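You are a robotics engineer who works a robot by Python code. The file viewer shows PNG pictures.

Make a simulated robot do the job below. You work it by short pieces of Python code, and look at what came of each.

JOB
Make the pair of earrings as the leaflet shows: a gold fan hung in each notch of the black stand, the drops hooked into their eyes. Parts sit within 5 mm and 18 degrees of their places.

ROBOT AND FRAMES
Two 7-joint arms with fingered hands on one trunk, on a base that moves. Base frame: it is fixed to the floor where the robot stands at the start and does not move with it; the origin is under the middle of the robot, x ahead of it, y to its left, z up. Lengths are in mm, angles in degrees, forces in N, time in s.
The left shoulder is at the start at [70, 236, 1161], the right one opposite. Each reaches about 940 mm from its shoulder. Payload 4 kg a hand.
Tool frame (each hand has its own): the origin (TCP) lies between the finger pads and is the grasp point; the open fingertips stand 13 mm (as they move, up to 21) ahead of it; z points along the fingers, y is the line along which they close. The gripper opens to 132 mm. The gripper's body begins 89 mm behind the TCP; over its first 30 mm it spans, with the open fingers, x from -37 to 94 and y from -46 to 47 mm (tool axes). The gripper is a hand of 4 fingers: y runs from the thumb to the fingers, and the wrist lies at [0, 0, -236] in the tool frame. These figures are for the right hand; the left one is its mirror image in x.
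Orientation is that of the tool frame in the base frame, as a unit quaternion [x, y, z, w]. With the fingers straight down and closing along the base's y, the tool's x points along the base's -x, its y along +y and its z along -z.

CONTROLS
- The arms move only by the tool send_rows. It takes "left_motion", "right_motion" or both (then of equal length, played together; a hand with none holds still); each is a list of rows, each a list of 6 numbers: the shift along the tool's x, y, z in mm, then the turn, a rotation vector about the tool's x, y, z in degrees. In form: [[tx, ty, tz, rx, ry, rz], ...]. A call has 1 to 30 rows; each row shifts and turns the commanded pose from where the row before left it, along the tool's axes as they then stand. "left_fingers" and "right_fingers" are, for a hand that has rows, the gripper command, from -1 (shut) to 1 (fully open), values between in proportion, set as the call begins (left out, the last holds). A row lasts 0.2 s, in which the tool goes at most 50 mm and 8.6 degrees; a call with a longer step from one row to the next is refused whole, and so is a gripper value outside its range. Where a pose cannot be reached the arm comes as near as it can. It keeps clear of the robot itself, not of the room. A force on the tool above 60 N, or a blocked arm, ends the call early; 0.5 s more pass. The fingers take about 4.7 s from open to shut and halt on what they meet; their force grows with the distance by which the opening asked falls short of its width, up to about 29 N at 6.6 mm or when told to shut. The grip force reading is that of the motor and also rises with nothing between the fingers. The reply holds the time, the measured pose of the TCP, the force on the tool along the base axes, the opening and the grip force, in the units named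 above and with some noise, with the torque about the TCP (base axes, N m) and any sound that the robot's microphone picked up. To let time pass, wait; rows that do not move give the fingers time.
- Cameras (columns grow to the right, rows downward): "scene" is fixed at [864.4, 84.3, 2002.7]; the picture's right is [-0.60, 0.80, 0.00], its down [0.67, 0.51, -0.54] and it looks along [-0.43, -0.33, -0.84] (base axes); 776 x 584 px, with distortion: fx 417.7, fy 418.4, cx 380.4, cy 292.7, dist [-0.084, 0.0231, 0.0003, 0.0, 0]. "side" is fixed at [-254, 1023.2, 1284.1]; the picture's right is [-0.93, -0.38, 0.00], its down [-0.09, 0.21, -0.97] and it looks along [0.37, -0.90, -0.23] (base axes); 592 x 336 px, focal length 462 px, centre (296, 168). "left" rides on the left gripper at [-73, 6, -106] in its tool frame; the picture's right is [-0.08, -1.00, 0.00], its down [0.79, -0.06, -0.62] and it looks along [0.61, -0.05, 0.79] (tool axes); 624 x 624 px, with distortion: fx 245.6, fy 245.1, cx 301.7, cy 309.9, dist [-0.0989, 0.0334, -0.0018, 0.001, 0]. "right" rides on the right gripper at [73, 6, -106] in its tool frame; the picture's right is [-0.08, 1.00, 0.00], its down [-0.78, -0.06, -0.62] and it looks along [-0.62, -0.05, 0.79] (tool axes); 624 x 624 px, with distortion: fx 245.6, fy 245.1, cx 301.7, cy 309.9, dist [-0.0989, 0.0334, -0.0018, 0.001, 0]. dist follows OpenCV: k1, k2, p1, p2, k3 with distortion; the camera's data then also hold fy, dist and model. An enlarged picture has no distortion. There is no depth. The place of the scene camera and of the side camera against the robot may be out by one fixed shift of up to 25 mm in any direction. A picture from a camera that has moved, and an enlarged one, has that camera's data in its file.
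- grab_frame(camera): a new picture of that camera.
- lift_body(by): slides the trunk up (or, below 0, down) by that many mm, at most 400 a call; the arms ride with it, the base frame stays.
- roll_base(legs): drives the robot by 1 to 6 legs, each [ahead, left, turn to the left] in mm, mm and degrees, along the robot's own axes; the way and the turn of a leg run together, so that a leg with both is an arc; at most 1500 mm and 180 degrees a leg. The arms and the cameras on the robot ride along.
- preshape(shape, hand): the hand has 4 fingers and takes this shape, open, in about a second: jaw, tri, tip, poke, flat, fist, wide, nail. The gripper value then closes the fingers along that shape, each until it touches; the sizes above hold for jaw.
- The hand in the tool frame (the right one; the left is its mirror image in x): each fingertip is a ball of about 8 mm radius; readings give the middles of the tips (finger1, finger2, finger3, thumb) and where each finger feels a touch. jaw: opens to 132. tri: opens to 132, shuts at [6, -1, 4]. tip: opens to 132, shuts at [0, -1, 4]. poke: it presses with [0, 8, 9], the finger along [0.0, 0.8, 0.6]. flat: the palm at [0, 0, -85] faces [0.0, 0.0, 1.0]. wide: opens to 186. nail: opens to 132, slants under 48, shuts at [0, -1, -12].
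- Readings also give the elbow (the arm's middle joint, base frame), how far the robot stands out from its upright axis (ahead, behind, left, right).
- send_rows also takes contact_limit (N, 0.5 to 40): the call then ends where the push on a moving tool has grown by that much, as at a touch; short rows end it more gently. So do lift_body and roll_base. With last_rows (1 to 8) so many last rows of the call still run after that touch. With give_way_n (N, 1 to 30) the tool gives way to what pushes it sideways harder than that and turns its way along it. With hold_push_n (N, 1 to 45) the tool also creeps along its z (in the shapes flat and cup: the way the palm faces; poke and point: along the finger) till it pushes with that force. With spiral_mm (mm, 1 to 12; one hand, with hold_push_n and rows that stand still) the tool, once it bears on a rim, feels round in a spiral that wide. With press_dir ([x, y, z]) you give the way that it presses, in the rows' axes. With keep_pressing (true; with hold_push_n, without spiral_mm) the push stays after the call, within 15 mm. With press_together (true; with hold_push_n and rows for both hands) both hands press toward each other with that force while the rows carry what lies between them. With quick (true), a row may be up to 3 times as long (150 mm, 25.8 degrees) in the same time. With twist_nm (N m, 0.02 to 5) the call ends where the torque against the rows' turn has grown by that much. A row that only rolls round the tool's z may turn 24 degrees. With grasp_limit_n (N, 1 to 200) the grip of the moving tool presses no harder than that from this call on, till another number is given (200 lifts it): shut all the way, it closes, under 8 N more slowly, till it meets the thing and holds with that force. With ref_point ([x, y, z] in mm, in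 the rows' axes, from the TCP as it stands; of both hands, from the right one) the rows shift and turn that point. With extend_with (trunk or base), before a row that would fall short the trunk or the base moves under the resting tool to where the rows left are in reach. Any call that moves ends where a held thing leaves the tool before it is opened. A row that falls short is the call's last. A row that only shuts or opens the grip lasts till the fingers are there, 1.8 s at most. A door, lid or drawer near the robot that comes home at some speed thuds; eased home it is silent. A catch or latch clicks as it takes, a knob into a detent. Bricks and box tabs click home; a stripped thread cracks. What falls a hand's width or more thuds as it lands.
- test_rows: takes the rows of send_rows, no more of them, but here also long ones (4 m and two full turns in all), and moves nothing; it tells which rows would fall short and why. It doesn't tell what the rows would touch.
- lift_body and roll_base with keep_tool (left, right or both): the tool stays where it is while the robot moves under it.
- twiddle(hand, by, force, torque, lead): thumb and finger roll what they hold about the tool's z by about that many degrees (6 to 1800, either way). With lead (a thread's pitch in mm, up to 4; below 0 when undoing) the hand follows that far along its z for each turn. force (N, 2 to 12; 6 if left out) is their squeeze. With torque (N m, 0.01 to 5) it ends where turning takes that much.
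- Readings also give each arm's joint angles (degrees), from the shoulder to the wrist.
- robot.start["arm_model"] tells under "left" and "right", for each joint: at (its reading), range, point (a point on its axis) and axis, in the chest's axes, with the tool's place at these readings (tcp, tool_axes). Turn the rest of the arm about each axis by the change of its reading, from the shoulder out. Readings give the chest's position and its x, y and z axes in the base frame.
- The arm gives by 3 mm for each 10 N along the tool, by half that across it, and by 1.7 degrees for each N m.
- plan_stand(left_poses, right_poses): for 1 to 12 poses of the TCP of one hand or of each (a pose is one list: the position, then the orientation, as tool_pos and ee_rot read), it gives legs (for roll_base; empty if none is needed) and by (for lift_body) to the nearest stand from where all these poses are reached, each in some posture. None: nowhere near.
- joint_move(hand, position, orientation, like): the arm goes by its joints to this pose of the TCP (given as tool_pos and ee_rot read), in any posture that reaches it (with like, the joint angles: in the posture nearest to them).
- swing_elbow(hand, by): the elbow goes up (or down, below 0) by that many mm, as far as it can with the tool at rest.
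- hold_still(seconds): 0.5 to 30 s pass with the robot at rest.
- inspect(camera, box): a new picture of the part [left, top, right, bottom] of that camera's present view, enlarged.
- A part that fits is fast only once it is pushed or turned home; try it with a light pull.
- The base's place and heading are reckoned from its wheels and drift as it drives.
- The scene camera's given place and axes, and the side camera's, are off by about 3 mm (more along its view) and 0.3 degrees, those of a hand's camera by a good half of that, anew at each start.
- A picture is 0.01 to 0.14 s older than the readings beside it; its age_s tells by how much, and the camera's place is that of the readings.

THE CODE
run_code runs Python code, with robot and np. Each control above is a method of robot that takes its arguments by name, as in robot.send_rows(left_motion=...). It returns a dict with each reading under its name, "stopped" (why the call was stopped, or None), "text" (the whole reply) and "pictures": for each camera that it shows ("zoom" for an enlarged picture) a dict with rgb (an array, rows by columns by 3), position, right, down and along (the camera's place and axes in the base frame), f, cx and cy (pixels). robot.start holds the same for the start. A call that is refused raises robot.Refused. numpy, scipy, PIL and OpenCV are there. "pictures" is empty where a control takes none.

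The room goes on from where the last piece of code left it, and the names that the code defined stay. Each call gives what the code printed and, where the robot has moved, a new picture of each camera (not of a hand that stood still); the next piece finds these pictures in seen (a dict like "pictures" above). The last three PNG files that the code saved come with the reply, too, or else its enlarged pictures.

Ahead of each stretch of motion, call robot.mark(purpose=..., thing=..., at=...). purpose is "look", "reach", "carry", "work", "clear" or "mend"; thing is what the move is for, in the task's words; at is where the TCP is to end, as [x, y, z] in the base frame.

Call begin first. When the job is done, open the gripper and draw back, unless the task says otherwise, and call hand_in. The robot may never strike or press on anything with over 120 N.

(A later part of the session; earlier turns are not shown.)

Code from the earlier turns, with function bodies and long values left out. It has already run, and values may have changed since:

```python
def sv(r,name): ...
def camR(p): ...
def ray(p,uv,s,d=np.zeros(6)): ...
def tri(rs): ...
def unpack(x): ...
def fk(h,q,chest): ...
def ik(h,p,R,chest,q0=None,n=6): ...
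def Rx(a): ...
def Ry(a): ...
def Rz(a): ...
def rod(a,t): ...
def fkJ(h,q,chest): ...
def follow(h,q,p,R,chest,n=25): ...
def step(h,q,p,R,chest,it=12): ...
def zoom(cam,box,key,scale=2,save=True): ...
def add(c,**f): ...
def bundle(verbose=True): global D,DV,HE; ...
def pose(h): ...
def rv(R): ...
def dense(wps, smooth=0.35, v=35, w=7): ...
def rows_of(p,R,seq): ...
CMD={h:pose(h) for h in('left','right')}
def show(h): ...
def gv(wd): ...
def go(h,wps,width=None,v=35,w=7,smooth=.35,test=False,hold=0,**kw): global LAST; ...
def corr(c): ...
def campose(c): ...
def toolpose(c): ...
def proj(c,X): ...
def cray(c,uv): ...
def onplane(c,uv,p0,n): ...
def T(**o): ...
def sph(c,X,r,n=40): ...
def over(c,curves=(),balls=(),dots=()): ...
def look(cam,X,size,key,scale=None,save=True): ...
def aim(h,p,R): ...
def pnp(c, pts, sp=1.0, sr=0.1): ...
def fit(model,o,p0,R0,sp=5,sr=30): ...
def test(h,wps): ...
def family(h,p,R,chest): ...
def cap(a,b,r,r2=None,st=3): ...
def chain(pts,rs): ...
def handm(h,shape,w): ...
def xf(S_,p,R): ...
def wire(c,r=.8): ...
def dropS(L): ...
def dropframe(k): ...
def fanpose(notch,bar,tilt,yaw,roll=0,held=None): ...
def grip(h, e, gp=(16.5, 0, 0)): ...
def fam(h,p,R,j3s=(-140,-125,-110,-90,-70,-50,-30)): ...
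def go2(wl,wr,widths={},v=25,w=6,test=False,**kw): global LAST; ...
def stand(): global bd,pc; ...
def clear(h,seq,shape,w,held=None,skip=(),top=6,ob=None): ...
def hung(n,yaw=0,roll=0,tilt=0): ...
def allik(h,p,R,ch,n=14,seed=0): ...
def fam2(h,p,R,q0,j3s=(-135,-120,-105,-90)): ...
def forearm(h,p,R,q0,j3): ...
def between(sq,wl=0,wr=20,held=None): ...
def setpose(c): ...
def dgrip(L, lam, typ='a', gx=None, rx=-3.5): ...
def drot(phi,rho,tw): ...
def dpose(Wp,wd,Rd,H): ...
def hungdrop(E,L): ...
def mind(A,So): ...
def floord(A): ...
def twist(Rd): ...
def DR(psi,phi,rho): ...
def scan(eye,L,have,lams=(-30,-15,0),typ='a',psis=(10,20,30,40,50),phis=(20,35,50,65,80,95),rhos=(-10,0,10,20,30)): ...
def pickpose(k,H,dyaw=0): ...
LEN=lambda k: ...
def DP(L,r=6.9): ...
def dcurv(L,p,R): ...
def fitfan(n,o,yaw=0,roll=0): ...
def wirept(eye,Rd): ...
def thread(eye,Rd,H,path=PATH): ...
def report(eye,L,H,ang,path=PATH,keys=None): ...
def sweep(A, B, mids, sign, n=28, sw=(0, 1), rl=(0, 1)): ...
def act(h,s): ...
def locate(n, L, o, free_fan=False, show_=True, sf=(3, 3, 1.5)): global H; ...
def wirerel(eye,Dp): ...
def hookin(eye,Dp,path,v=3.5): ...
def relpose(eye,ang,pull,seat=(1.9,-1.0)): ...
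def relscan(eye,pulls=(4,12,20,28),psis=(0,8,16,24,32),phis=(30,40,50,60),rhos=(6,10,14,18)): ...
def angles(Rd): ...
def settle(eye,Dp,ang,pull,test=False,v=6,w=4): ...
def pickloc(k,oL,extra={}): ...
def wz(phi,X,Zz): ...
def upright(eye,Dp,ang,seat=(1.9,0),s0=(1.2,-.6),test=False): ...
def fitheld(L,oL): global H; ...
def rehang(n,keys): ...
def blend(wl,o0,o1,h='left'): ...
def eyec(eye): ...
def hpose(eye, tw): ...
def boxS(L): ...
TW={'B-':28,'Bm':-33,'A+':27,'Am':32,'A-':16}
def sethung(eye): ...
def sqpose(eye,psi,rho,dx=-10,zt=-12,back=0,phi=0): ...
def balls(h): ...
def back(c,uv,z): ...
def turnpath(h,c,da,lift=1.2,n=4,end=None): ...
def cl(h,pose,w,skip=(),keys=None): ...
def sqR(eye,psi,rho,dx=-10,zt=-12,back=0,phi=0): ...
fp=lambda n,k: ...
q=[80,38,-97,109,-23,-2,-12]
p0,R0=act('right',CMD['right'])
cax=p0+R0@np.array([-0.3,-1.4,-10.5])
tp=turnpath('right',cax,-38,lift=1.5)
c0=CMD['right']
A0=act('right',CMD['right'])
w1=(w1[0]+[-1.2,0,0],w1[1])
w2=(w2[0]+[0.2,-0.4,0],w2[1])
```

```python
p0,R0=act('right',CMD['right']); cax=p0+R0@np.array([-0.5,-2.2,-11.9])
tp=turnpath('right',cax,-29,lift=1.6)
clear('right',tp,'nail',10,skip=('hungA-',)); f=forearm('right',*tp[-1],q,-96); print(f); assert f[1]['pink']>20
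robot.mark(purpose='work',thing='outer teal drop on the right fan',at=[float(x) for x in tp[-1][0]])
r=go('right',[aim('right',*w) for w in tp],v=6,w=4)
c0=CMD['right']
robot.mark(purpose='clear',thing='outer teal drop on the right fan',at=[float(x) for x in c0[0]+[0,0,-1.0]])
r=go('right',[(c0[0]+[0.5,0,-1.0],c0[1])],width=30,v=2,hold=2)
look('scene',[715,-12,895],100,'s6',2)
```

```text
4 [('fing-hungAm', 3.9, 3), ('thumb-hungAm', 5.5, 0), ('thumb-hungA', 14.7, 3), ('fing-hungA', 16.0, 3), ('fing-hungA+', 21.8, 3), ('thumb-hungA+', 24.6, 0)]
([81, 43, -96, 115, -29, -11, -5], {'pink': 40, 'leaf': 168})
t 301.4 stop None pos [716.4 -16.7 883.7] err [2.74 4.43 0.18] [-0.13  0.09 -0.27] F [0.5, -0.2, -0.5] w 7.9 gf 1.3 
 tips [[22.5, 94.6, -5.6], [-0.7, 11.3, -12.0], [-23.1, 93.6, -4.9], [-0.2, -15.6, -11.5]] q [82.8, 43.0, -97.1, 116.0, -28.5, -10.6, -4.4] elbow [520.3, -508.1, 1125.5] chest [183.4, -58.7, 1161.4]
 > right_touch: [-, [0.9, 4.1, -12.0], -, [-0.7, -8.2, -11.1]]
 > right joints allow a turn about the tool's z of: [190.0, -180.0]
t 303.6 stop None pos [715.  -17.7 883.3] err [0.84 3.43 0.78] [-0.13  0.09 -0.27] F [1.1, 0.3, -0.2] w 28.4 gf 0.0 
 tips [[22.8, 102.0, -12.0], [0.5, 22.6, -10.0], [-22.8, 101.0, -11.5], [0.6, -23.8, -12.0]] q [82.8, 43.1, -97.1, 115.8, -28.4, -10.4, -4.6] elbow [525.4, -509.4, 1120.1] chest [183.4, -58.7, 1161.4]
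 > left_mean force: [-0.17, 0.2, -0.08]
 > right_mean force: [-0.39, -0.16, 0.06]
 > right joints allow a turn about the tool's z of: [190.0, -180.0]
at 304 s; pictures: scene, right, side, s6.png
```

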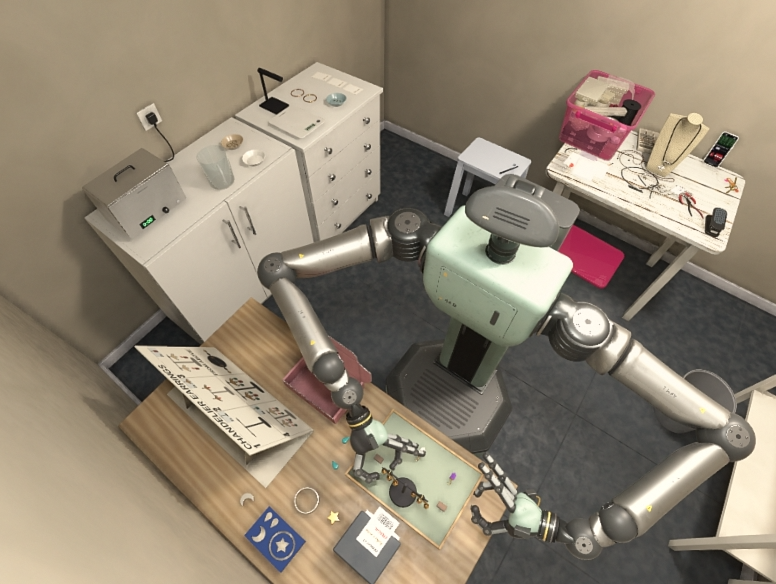

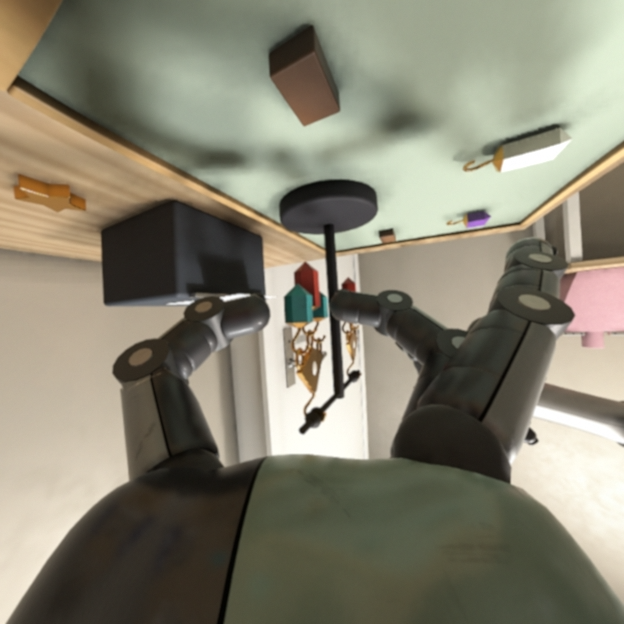

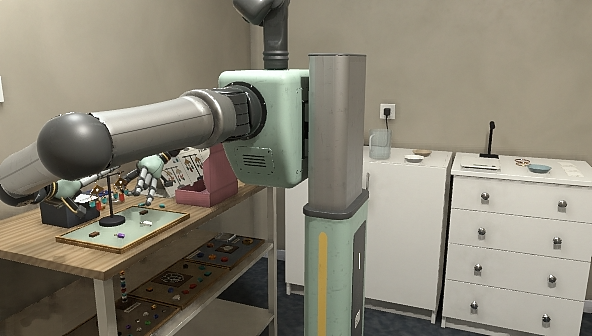

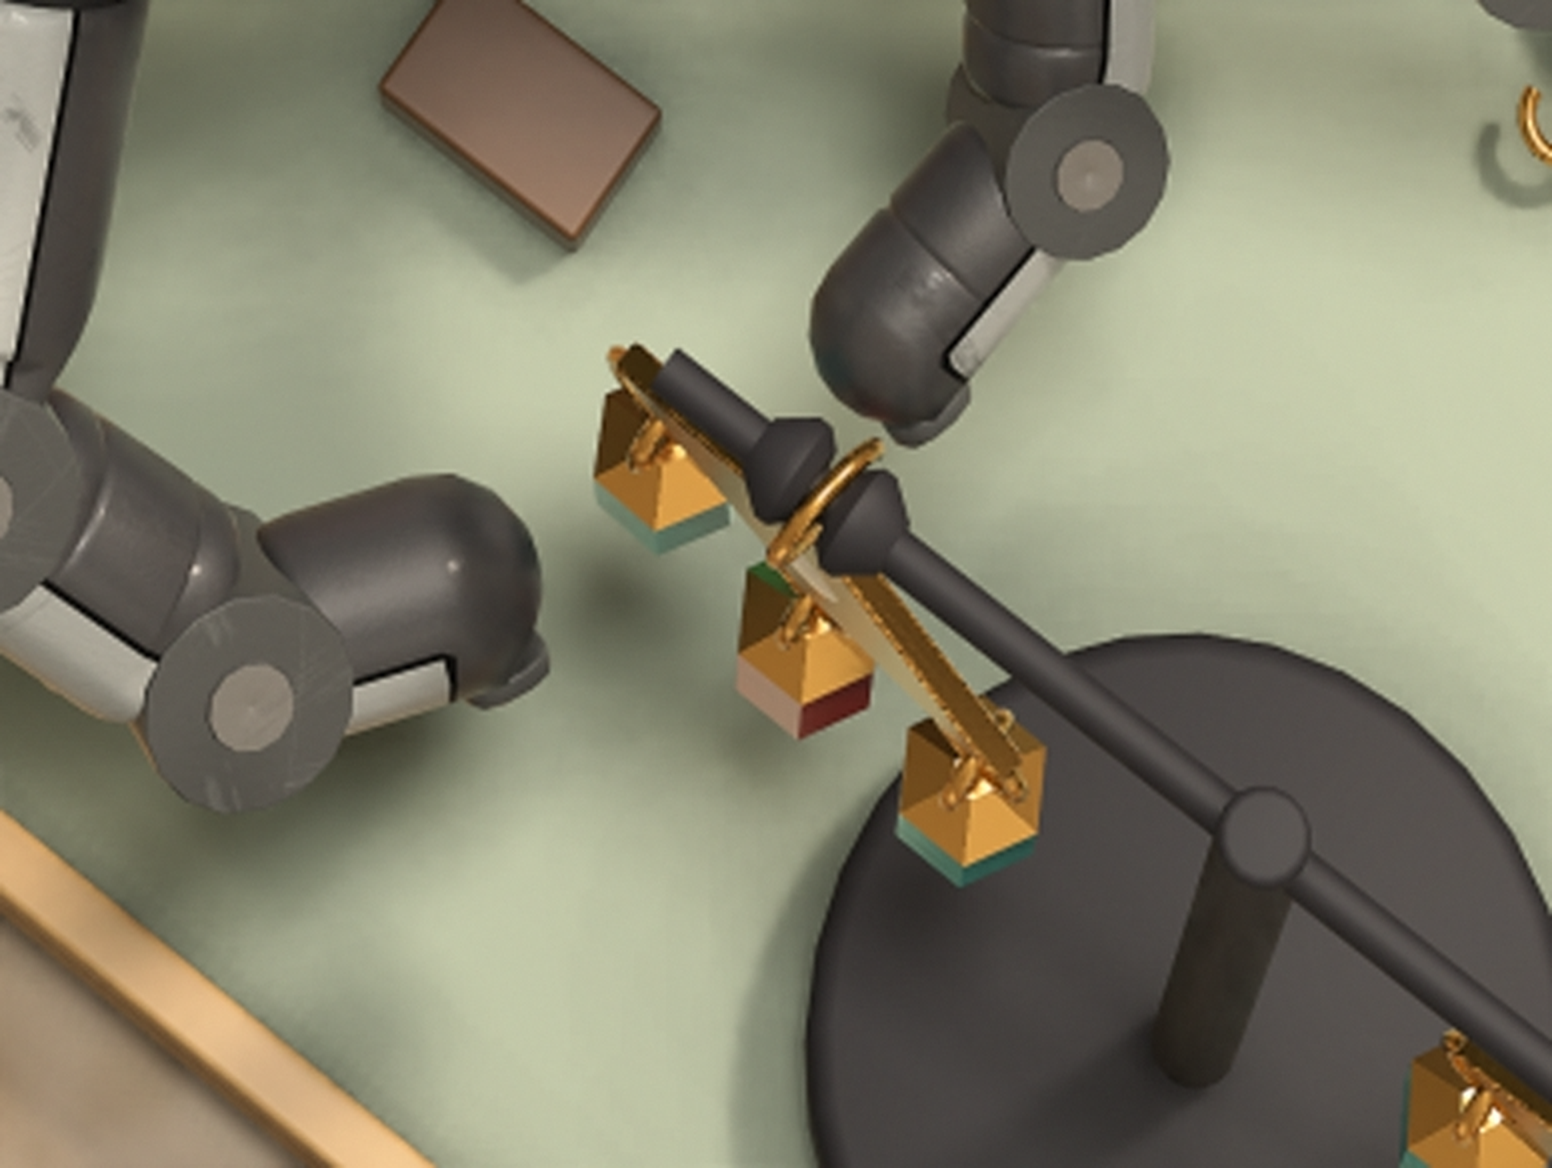

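```python
TW['A-']=-3; sethung('A-')
A0=act('right',CMD['right']); zb=-A0[1][:,2]; zb=np.array([zb[0],zb[1],0]); zb/=np.linalg.norm(zb)
w1=(A0[0]+zb*22+[0,0,5],A0[1]); w2=(A0[0]+zb*50+[0,0,25],A0[1]); w3=(A0[0]+zb*115+[0,0,85],A0[1])
clear('right',dense([A0,w1,w2,w3],v=3,w=2),'nail',28.4); print([forearm('right',*w,q,-96)[1] for w in (w1,w2,w3)])
robot.mark(purpose='clear',thing='earrings on the stand',at=[float(x) for x in w3[0]])
r=go('right',[aim('right',*w) for w in (w1,w2,w3)],width=45,v=14,w=6)
look('right',[715,20,905],200,'r12',2); look('left',[715,50,905],150,'l4',2); look('scene',[715,37,900],130,'s6',2)
```

```text
50 [('thumb-hungA-', 5.3, 1), ('fing-hungA-', 7.6, 0), ('fing-hungAm', 10.7, 0), ('thumb-hungAm', 16.8, 0), ('thumb-hungA', 20.9, 2), ('fing-hungA', 21.7, 0)]
[{'pink': 40, 'leaf': 171}, {'pink': 38, 'leaf': 184}, {'pink': 64, 'leaf': 235}]
t 306.5 stop None pos [ 671.3 -124.5  966.8] err [ 2.07  2.49 -0.72] [-0.13  0.09 -0.27] F [0.0, 0.2, 0.0] w 43.2 gf 0.0 
 tips [[22.8, 102.0, -12.0], [0.2, 30.3, -10.9], [-22.8, 101.0, -11.5], [0.3, -32.4, -12.5]] q [92.2, 64.6, -92.7, 130.6, -36.7, 0.9, -0.3] elbow [429.4, -597.3, 1171.0] chest [184.6, -58.6, 1162.5]
 > right joints allow a turn about the tool's z of: [170.0, -170.0]
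at 306 s; pictures: scene, right, side, r12.png, l4.png, s6.png
```

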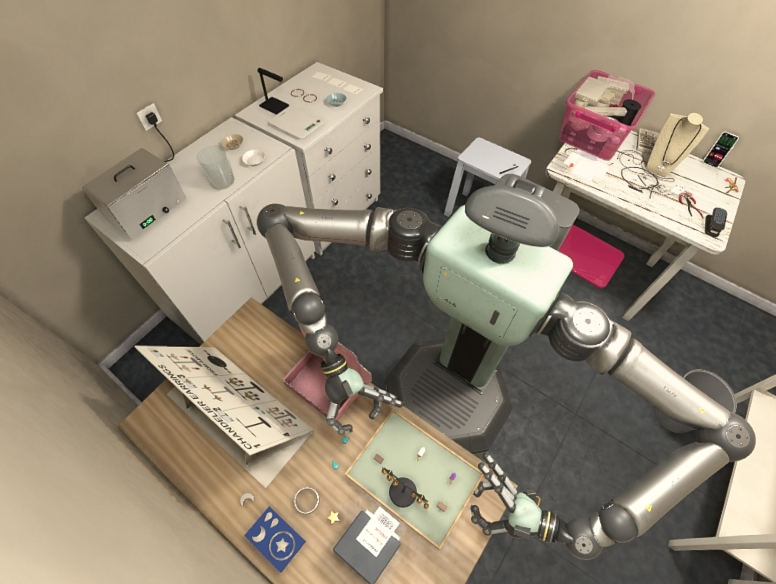

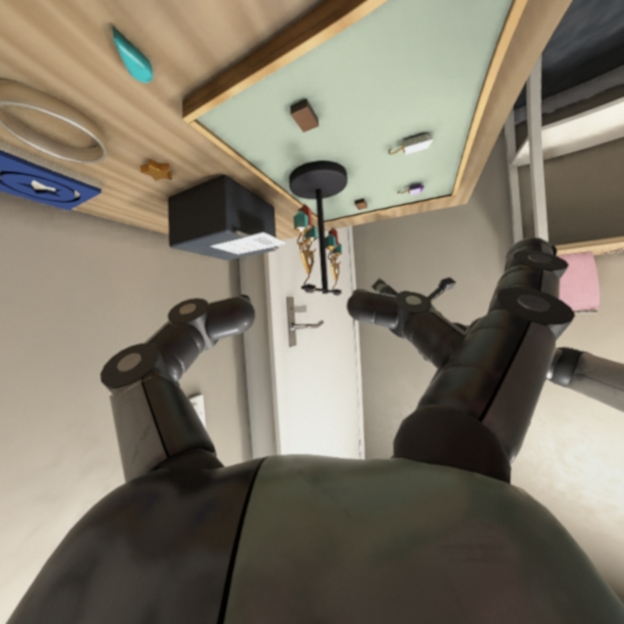

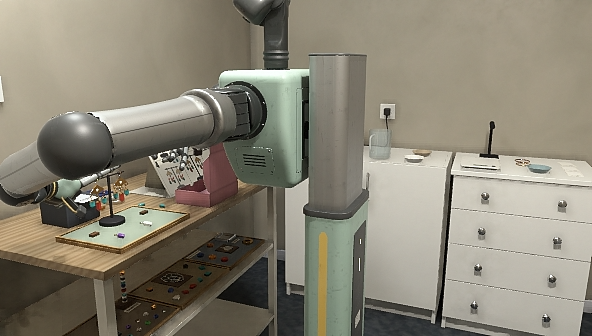

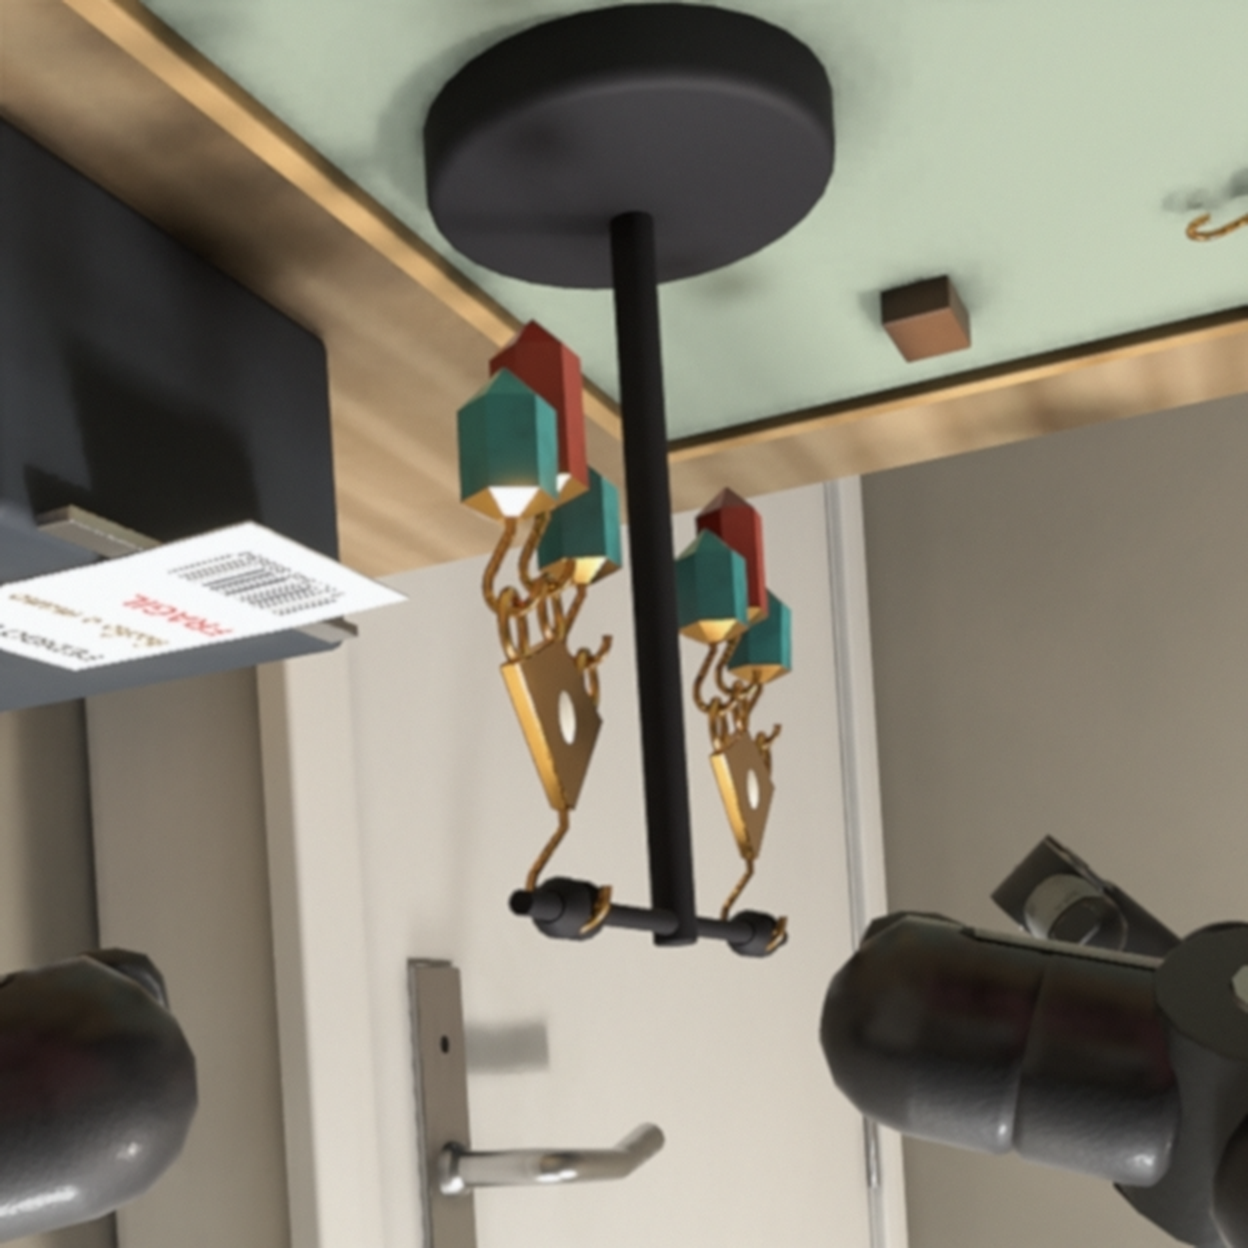

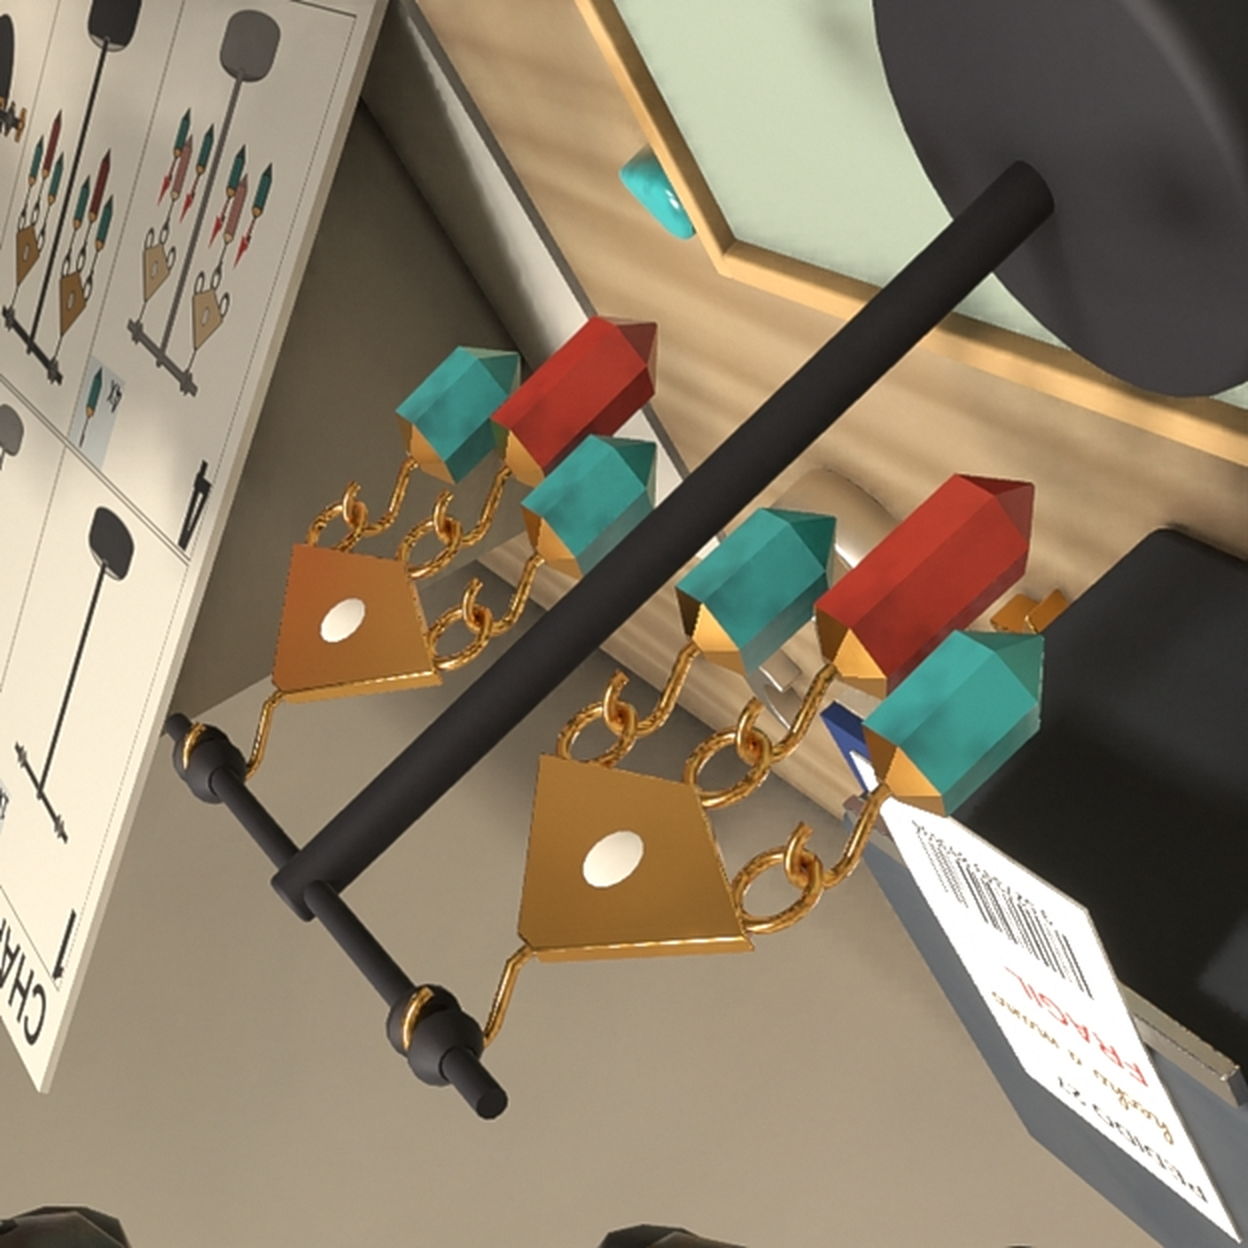

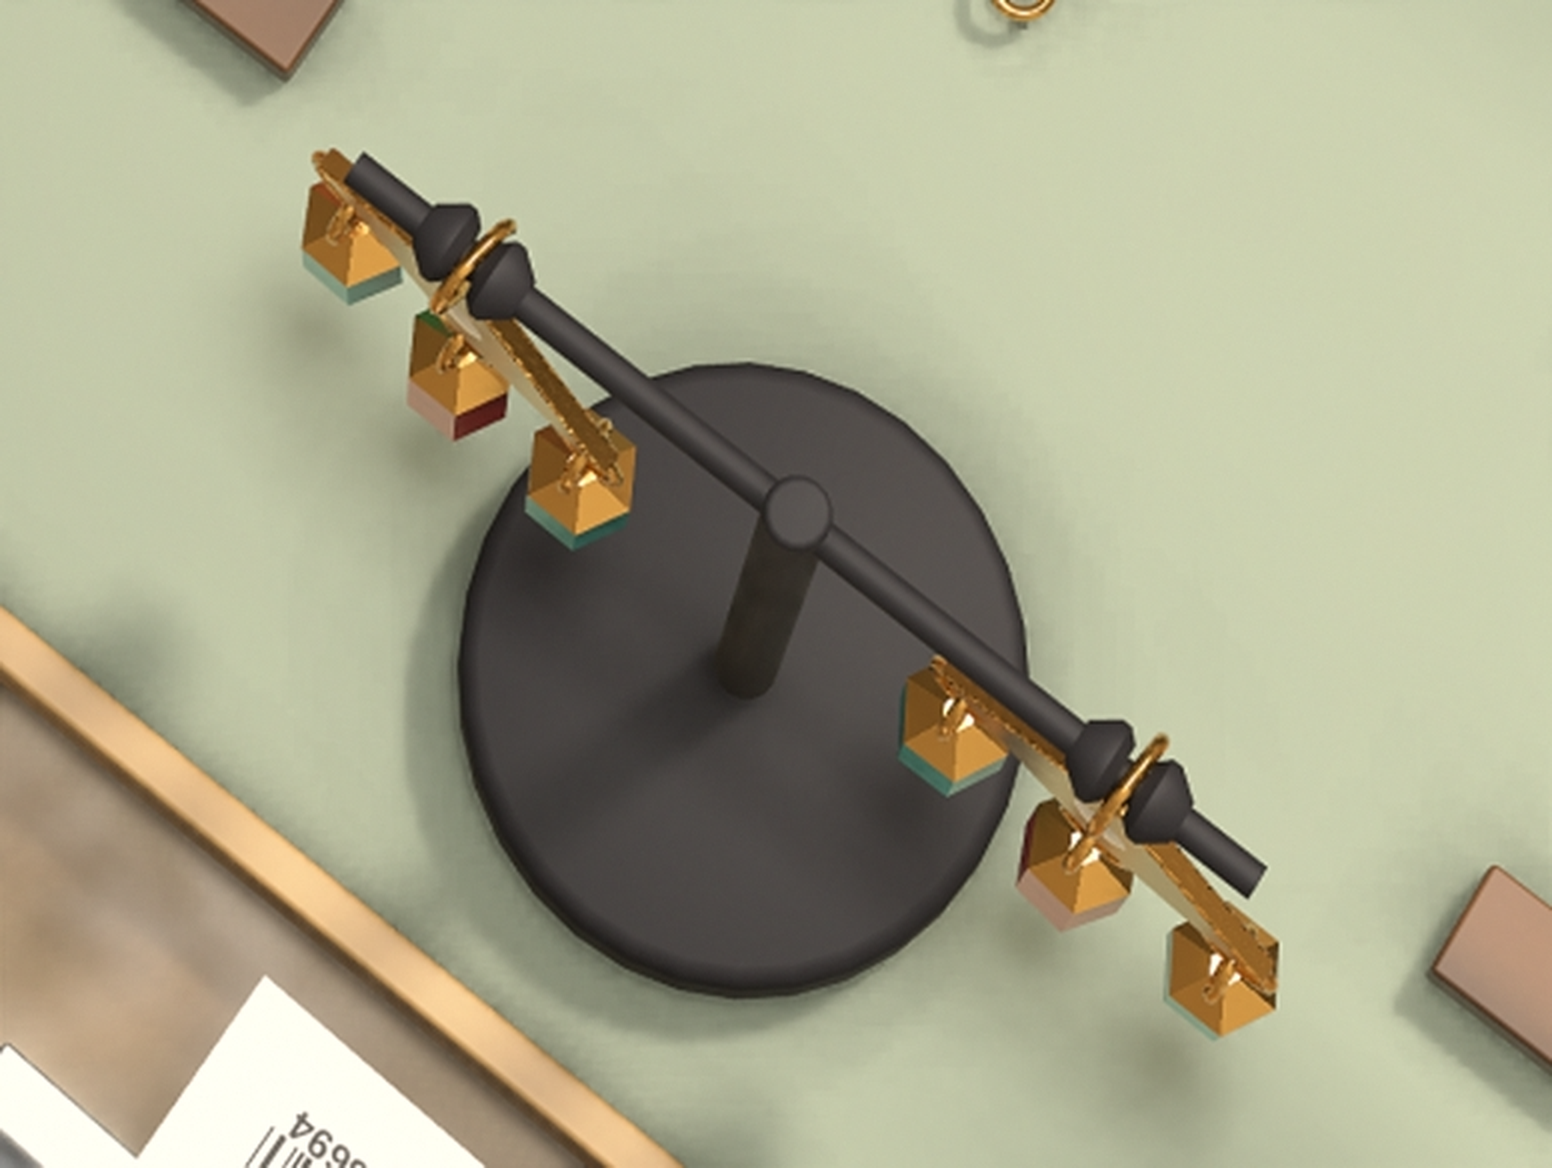

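```python
a=back('s6',(355,165),953.8); b=back('s6',(1259,883),953.9); u=(b-a)[:2]/np.linalg.norm((b-a)[:2]); n=np.array([u[1],-u[0]])
ang=lambda p,q: -np.degrees(np.arctan2((q-p)[:2]@n,(q-p)[:2]@u))
print('fan yaw',ang(back('s6',(314,155),914),back('s6',(621,483),914)).round(1),ang(back('s6',(932,658),914),back('s6',(1278,991),914)).round(1))
nA_=back('s6',(474,261),953.8); nB_=back('s6',(1131,779),953.9)
D={'A-':((352,230),(304,248),(351,286),nA_,-20.1,894.8),'Am':((459,361),(410,375),(455,416),nA_,0,887.8),'A+':((582,480),(530,495),(576,536),nA_,20.1,894.8),
   'B-':((956,727),(905,741),(952,783),nB_,-20.1,894.8),'Bm':((1080,855),(1027,866),(1071,912),nB_,0,887.8),'B+':((1224,977),(1171,995),(1222,1035),nB_,20.1,894.8)}
for k,(c,e0,e1,nn,dy,z) in D.items():
    d=(back('s6',c,z)-nn)[:2]; print(k,'off mm',round(float(d@n),1),round(float(d@u-dy),1),'twist',ang(back('s6',e0,z),back('s6',e1,z)).round(0))
from PIL import Image
s0=robot.start['pictures']['scene']['rgb']; s1=robot.grab_frame(camera='scene')['pictures']['scene']['rgb']
im=np.hstack([s0[290:584,110:530],s1[290:584,110:530]]); Image.fromarray(im.astype('uint8')).resize((1680,588),Image.LANCZOS).save('cmp.png')
look('side',[715,37,890],170,'d9',2)
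```

```text
fan yaw -8.3 -5.5
Traceback (most recent call last):
  File "code178", line 5, in <lambda>
    s=ls(lambda x: proj(c,[x[0],x[1],z]).ravel()-np.array(uv,float),[715,50]); return np.array([*s.x,z])
                   ~~~~^^^^^^^^^^^^^^^^^
  File "code17", line 16, in proj
    o,R=campose(c); q=(np.atleast_2d(X)-o)@R; p=Z[c]; s=SC[c]
        ~~~~~~~^^^
  File "code17", line 11, in campose
    d=corr(c); return Z[c]['position']+d[:3],Rot.from_rotvec(np.radians(d[3:])).as_matrix()@camR(Z[c])
  File "code17", line 7, in corr
    if cam=='scene': return D['s']
                            ~^^^^^
KeyError: 's'
at 306 s; pictures: none, as the robot has not moved
```

```python
DD=D; import collections
D=collections.defaultdict(lambda: np.zeros(6))
a=back('s6',(355,165),953.8); b=back('s6',(1259,883),953.9); u=(b-a)[:2]/np.linalg.norm((b-a)[:2]); n=np.array([u[1],-u[0]])
NN={'A':back('s6',(474,261),953.8),'B':back('s6',(1131,779),953.9)}
for k,(c,e0,e1,nn,dy,z) in DD.items():
    d=(back('s6',c,z)-NN[k[0]])[:2]; print(k,'off mm',round(float(d@n),1),round(float(d@u-dy),1),'twist',ang(back('s6',e0,z),back('s6',e1,z)).round(0))
from PIL import Image
s0=robot.start['pictures']['scene']['rgb']; s1=robot.grab_frame(camera='scene')['pictures']['scene']['rgb']
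im=np.hstack([s0[290:584,110:530],s1[290:584,110:530]]); Image.fromarray(im.astype('uint8')).resize((1680,588),Image.LANCZOS).save('cmp.png')
z_=robot.inspect(camera='side',box=[62,160,162,232])['pictures']['zoom']['rgb']; Image.fromarray(z_.astype('uint8')).resize((z_.shape[1]*2,z_.shape[0]*2),Image.LANCZOS).save('d9.png')
```

```text
A- off mm -2.5 1.1 twist -0.0
Am off mm 0.7 -0.2 twist -4.0
A+ off mm 3.5 0.1 twist -3.0
B- off mm -0.8 0.5 twist -3.0
Bm off mm 0.8 -0.0 twist -8.0
B+ off mm 2.4 0.6 twist 1.0
at 306 s; pictures: cmp.png, d9.png
```

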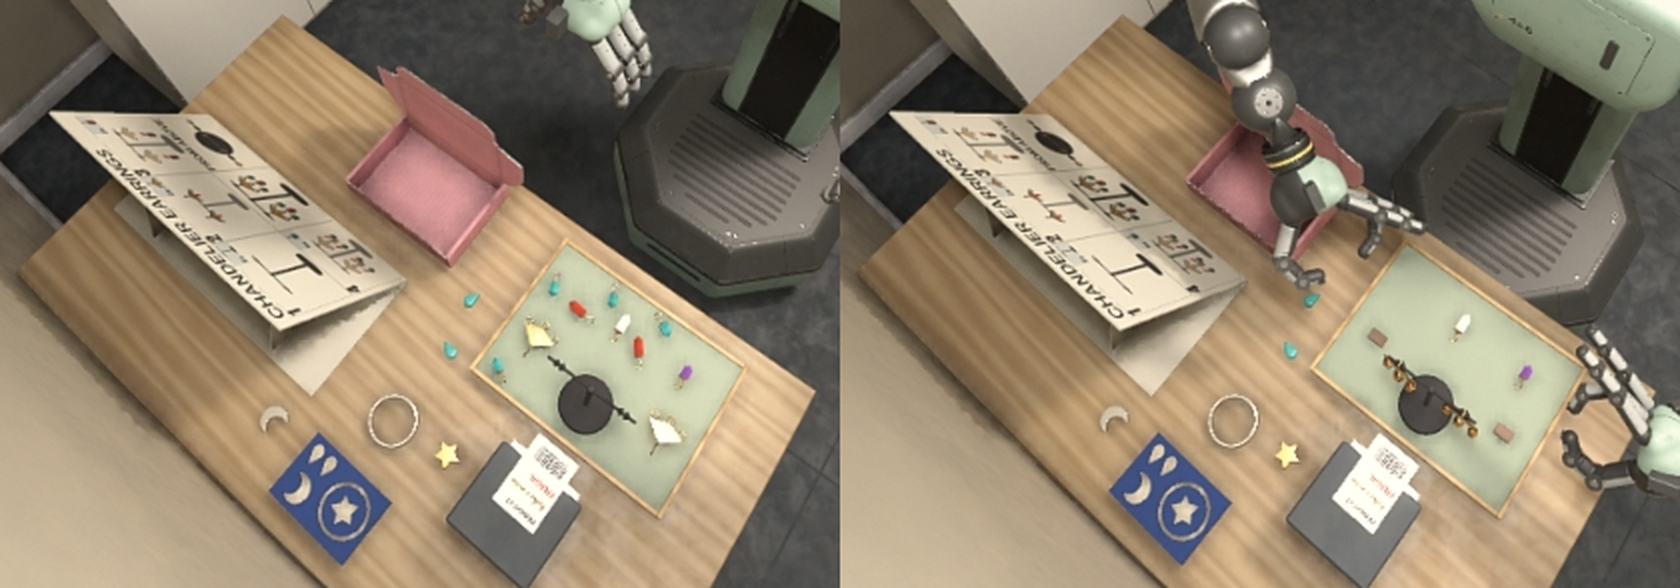

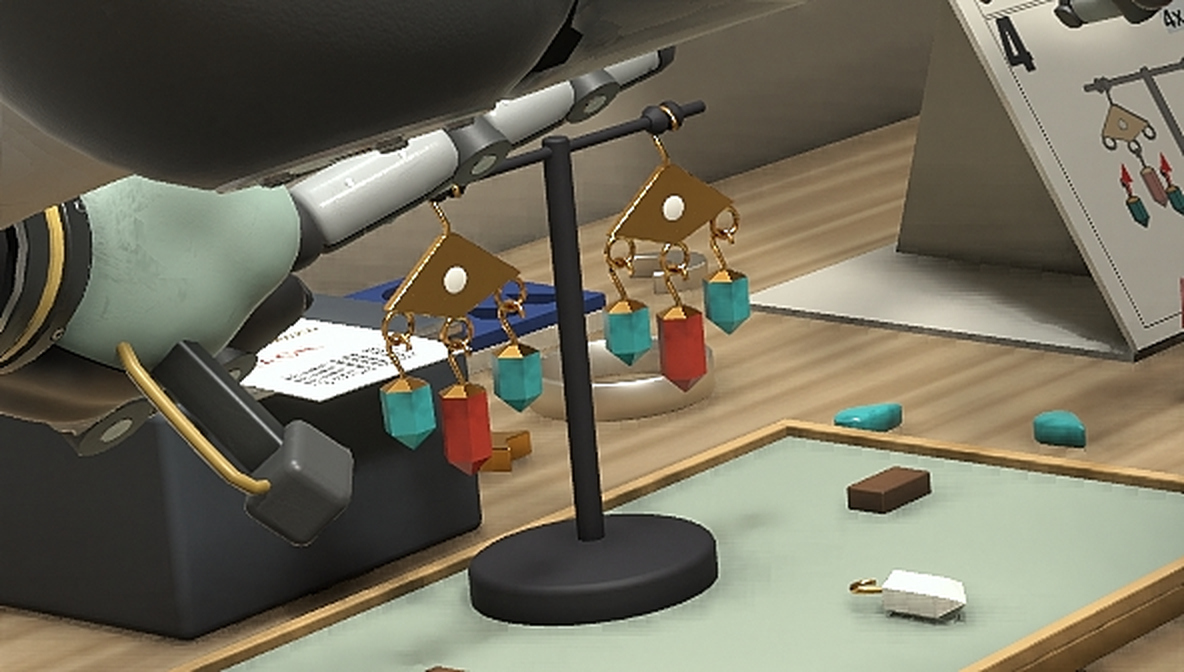

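Request:
hand_in()

```text
Handed in.
```

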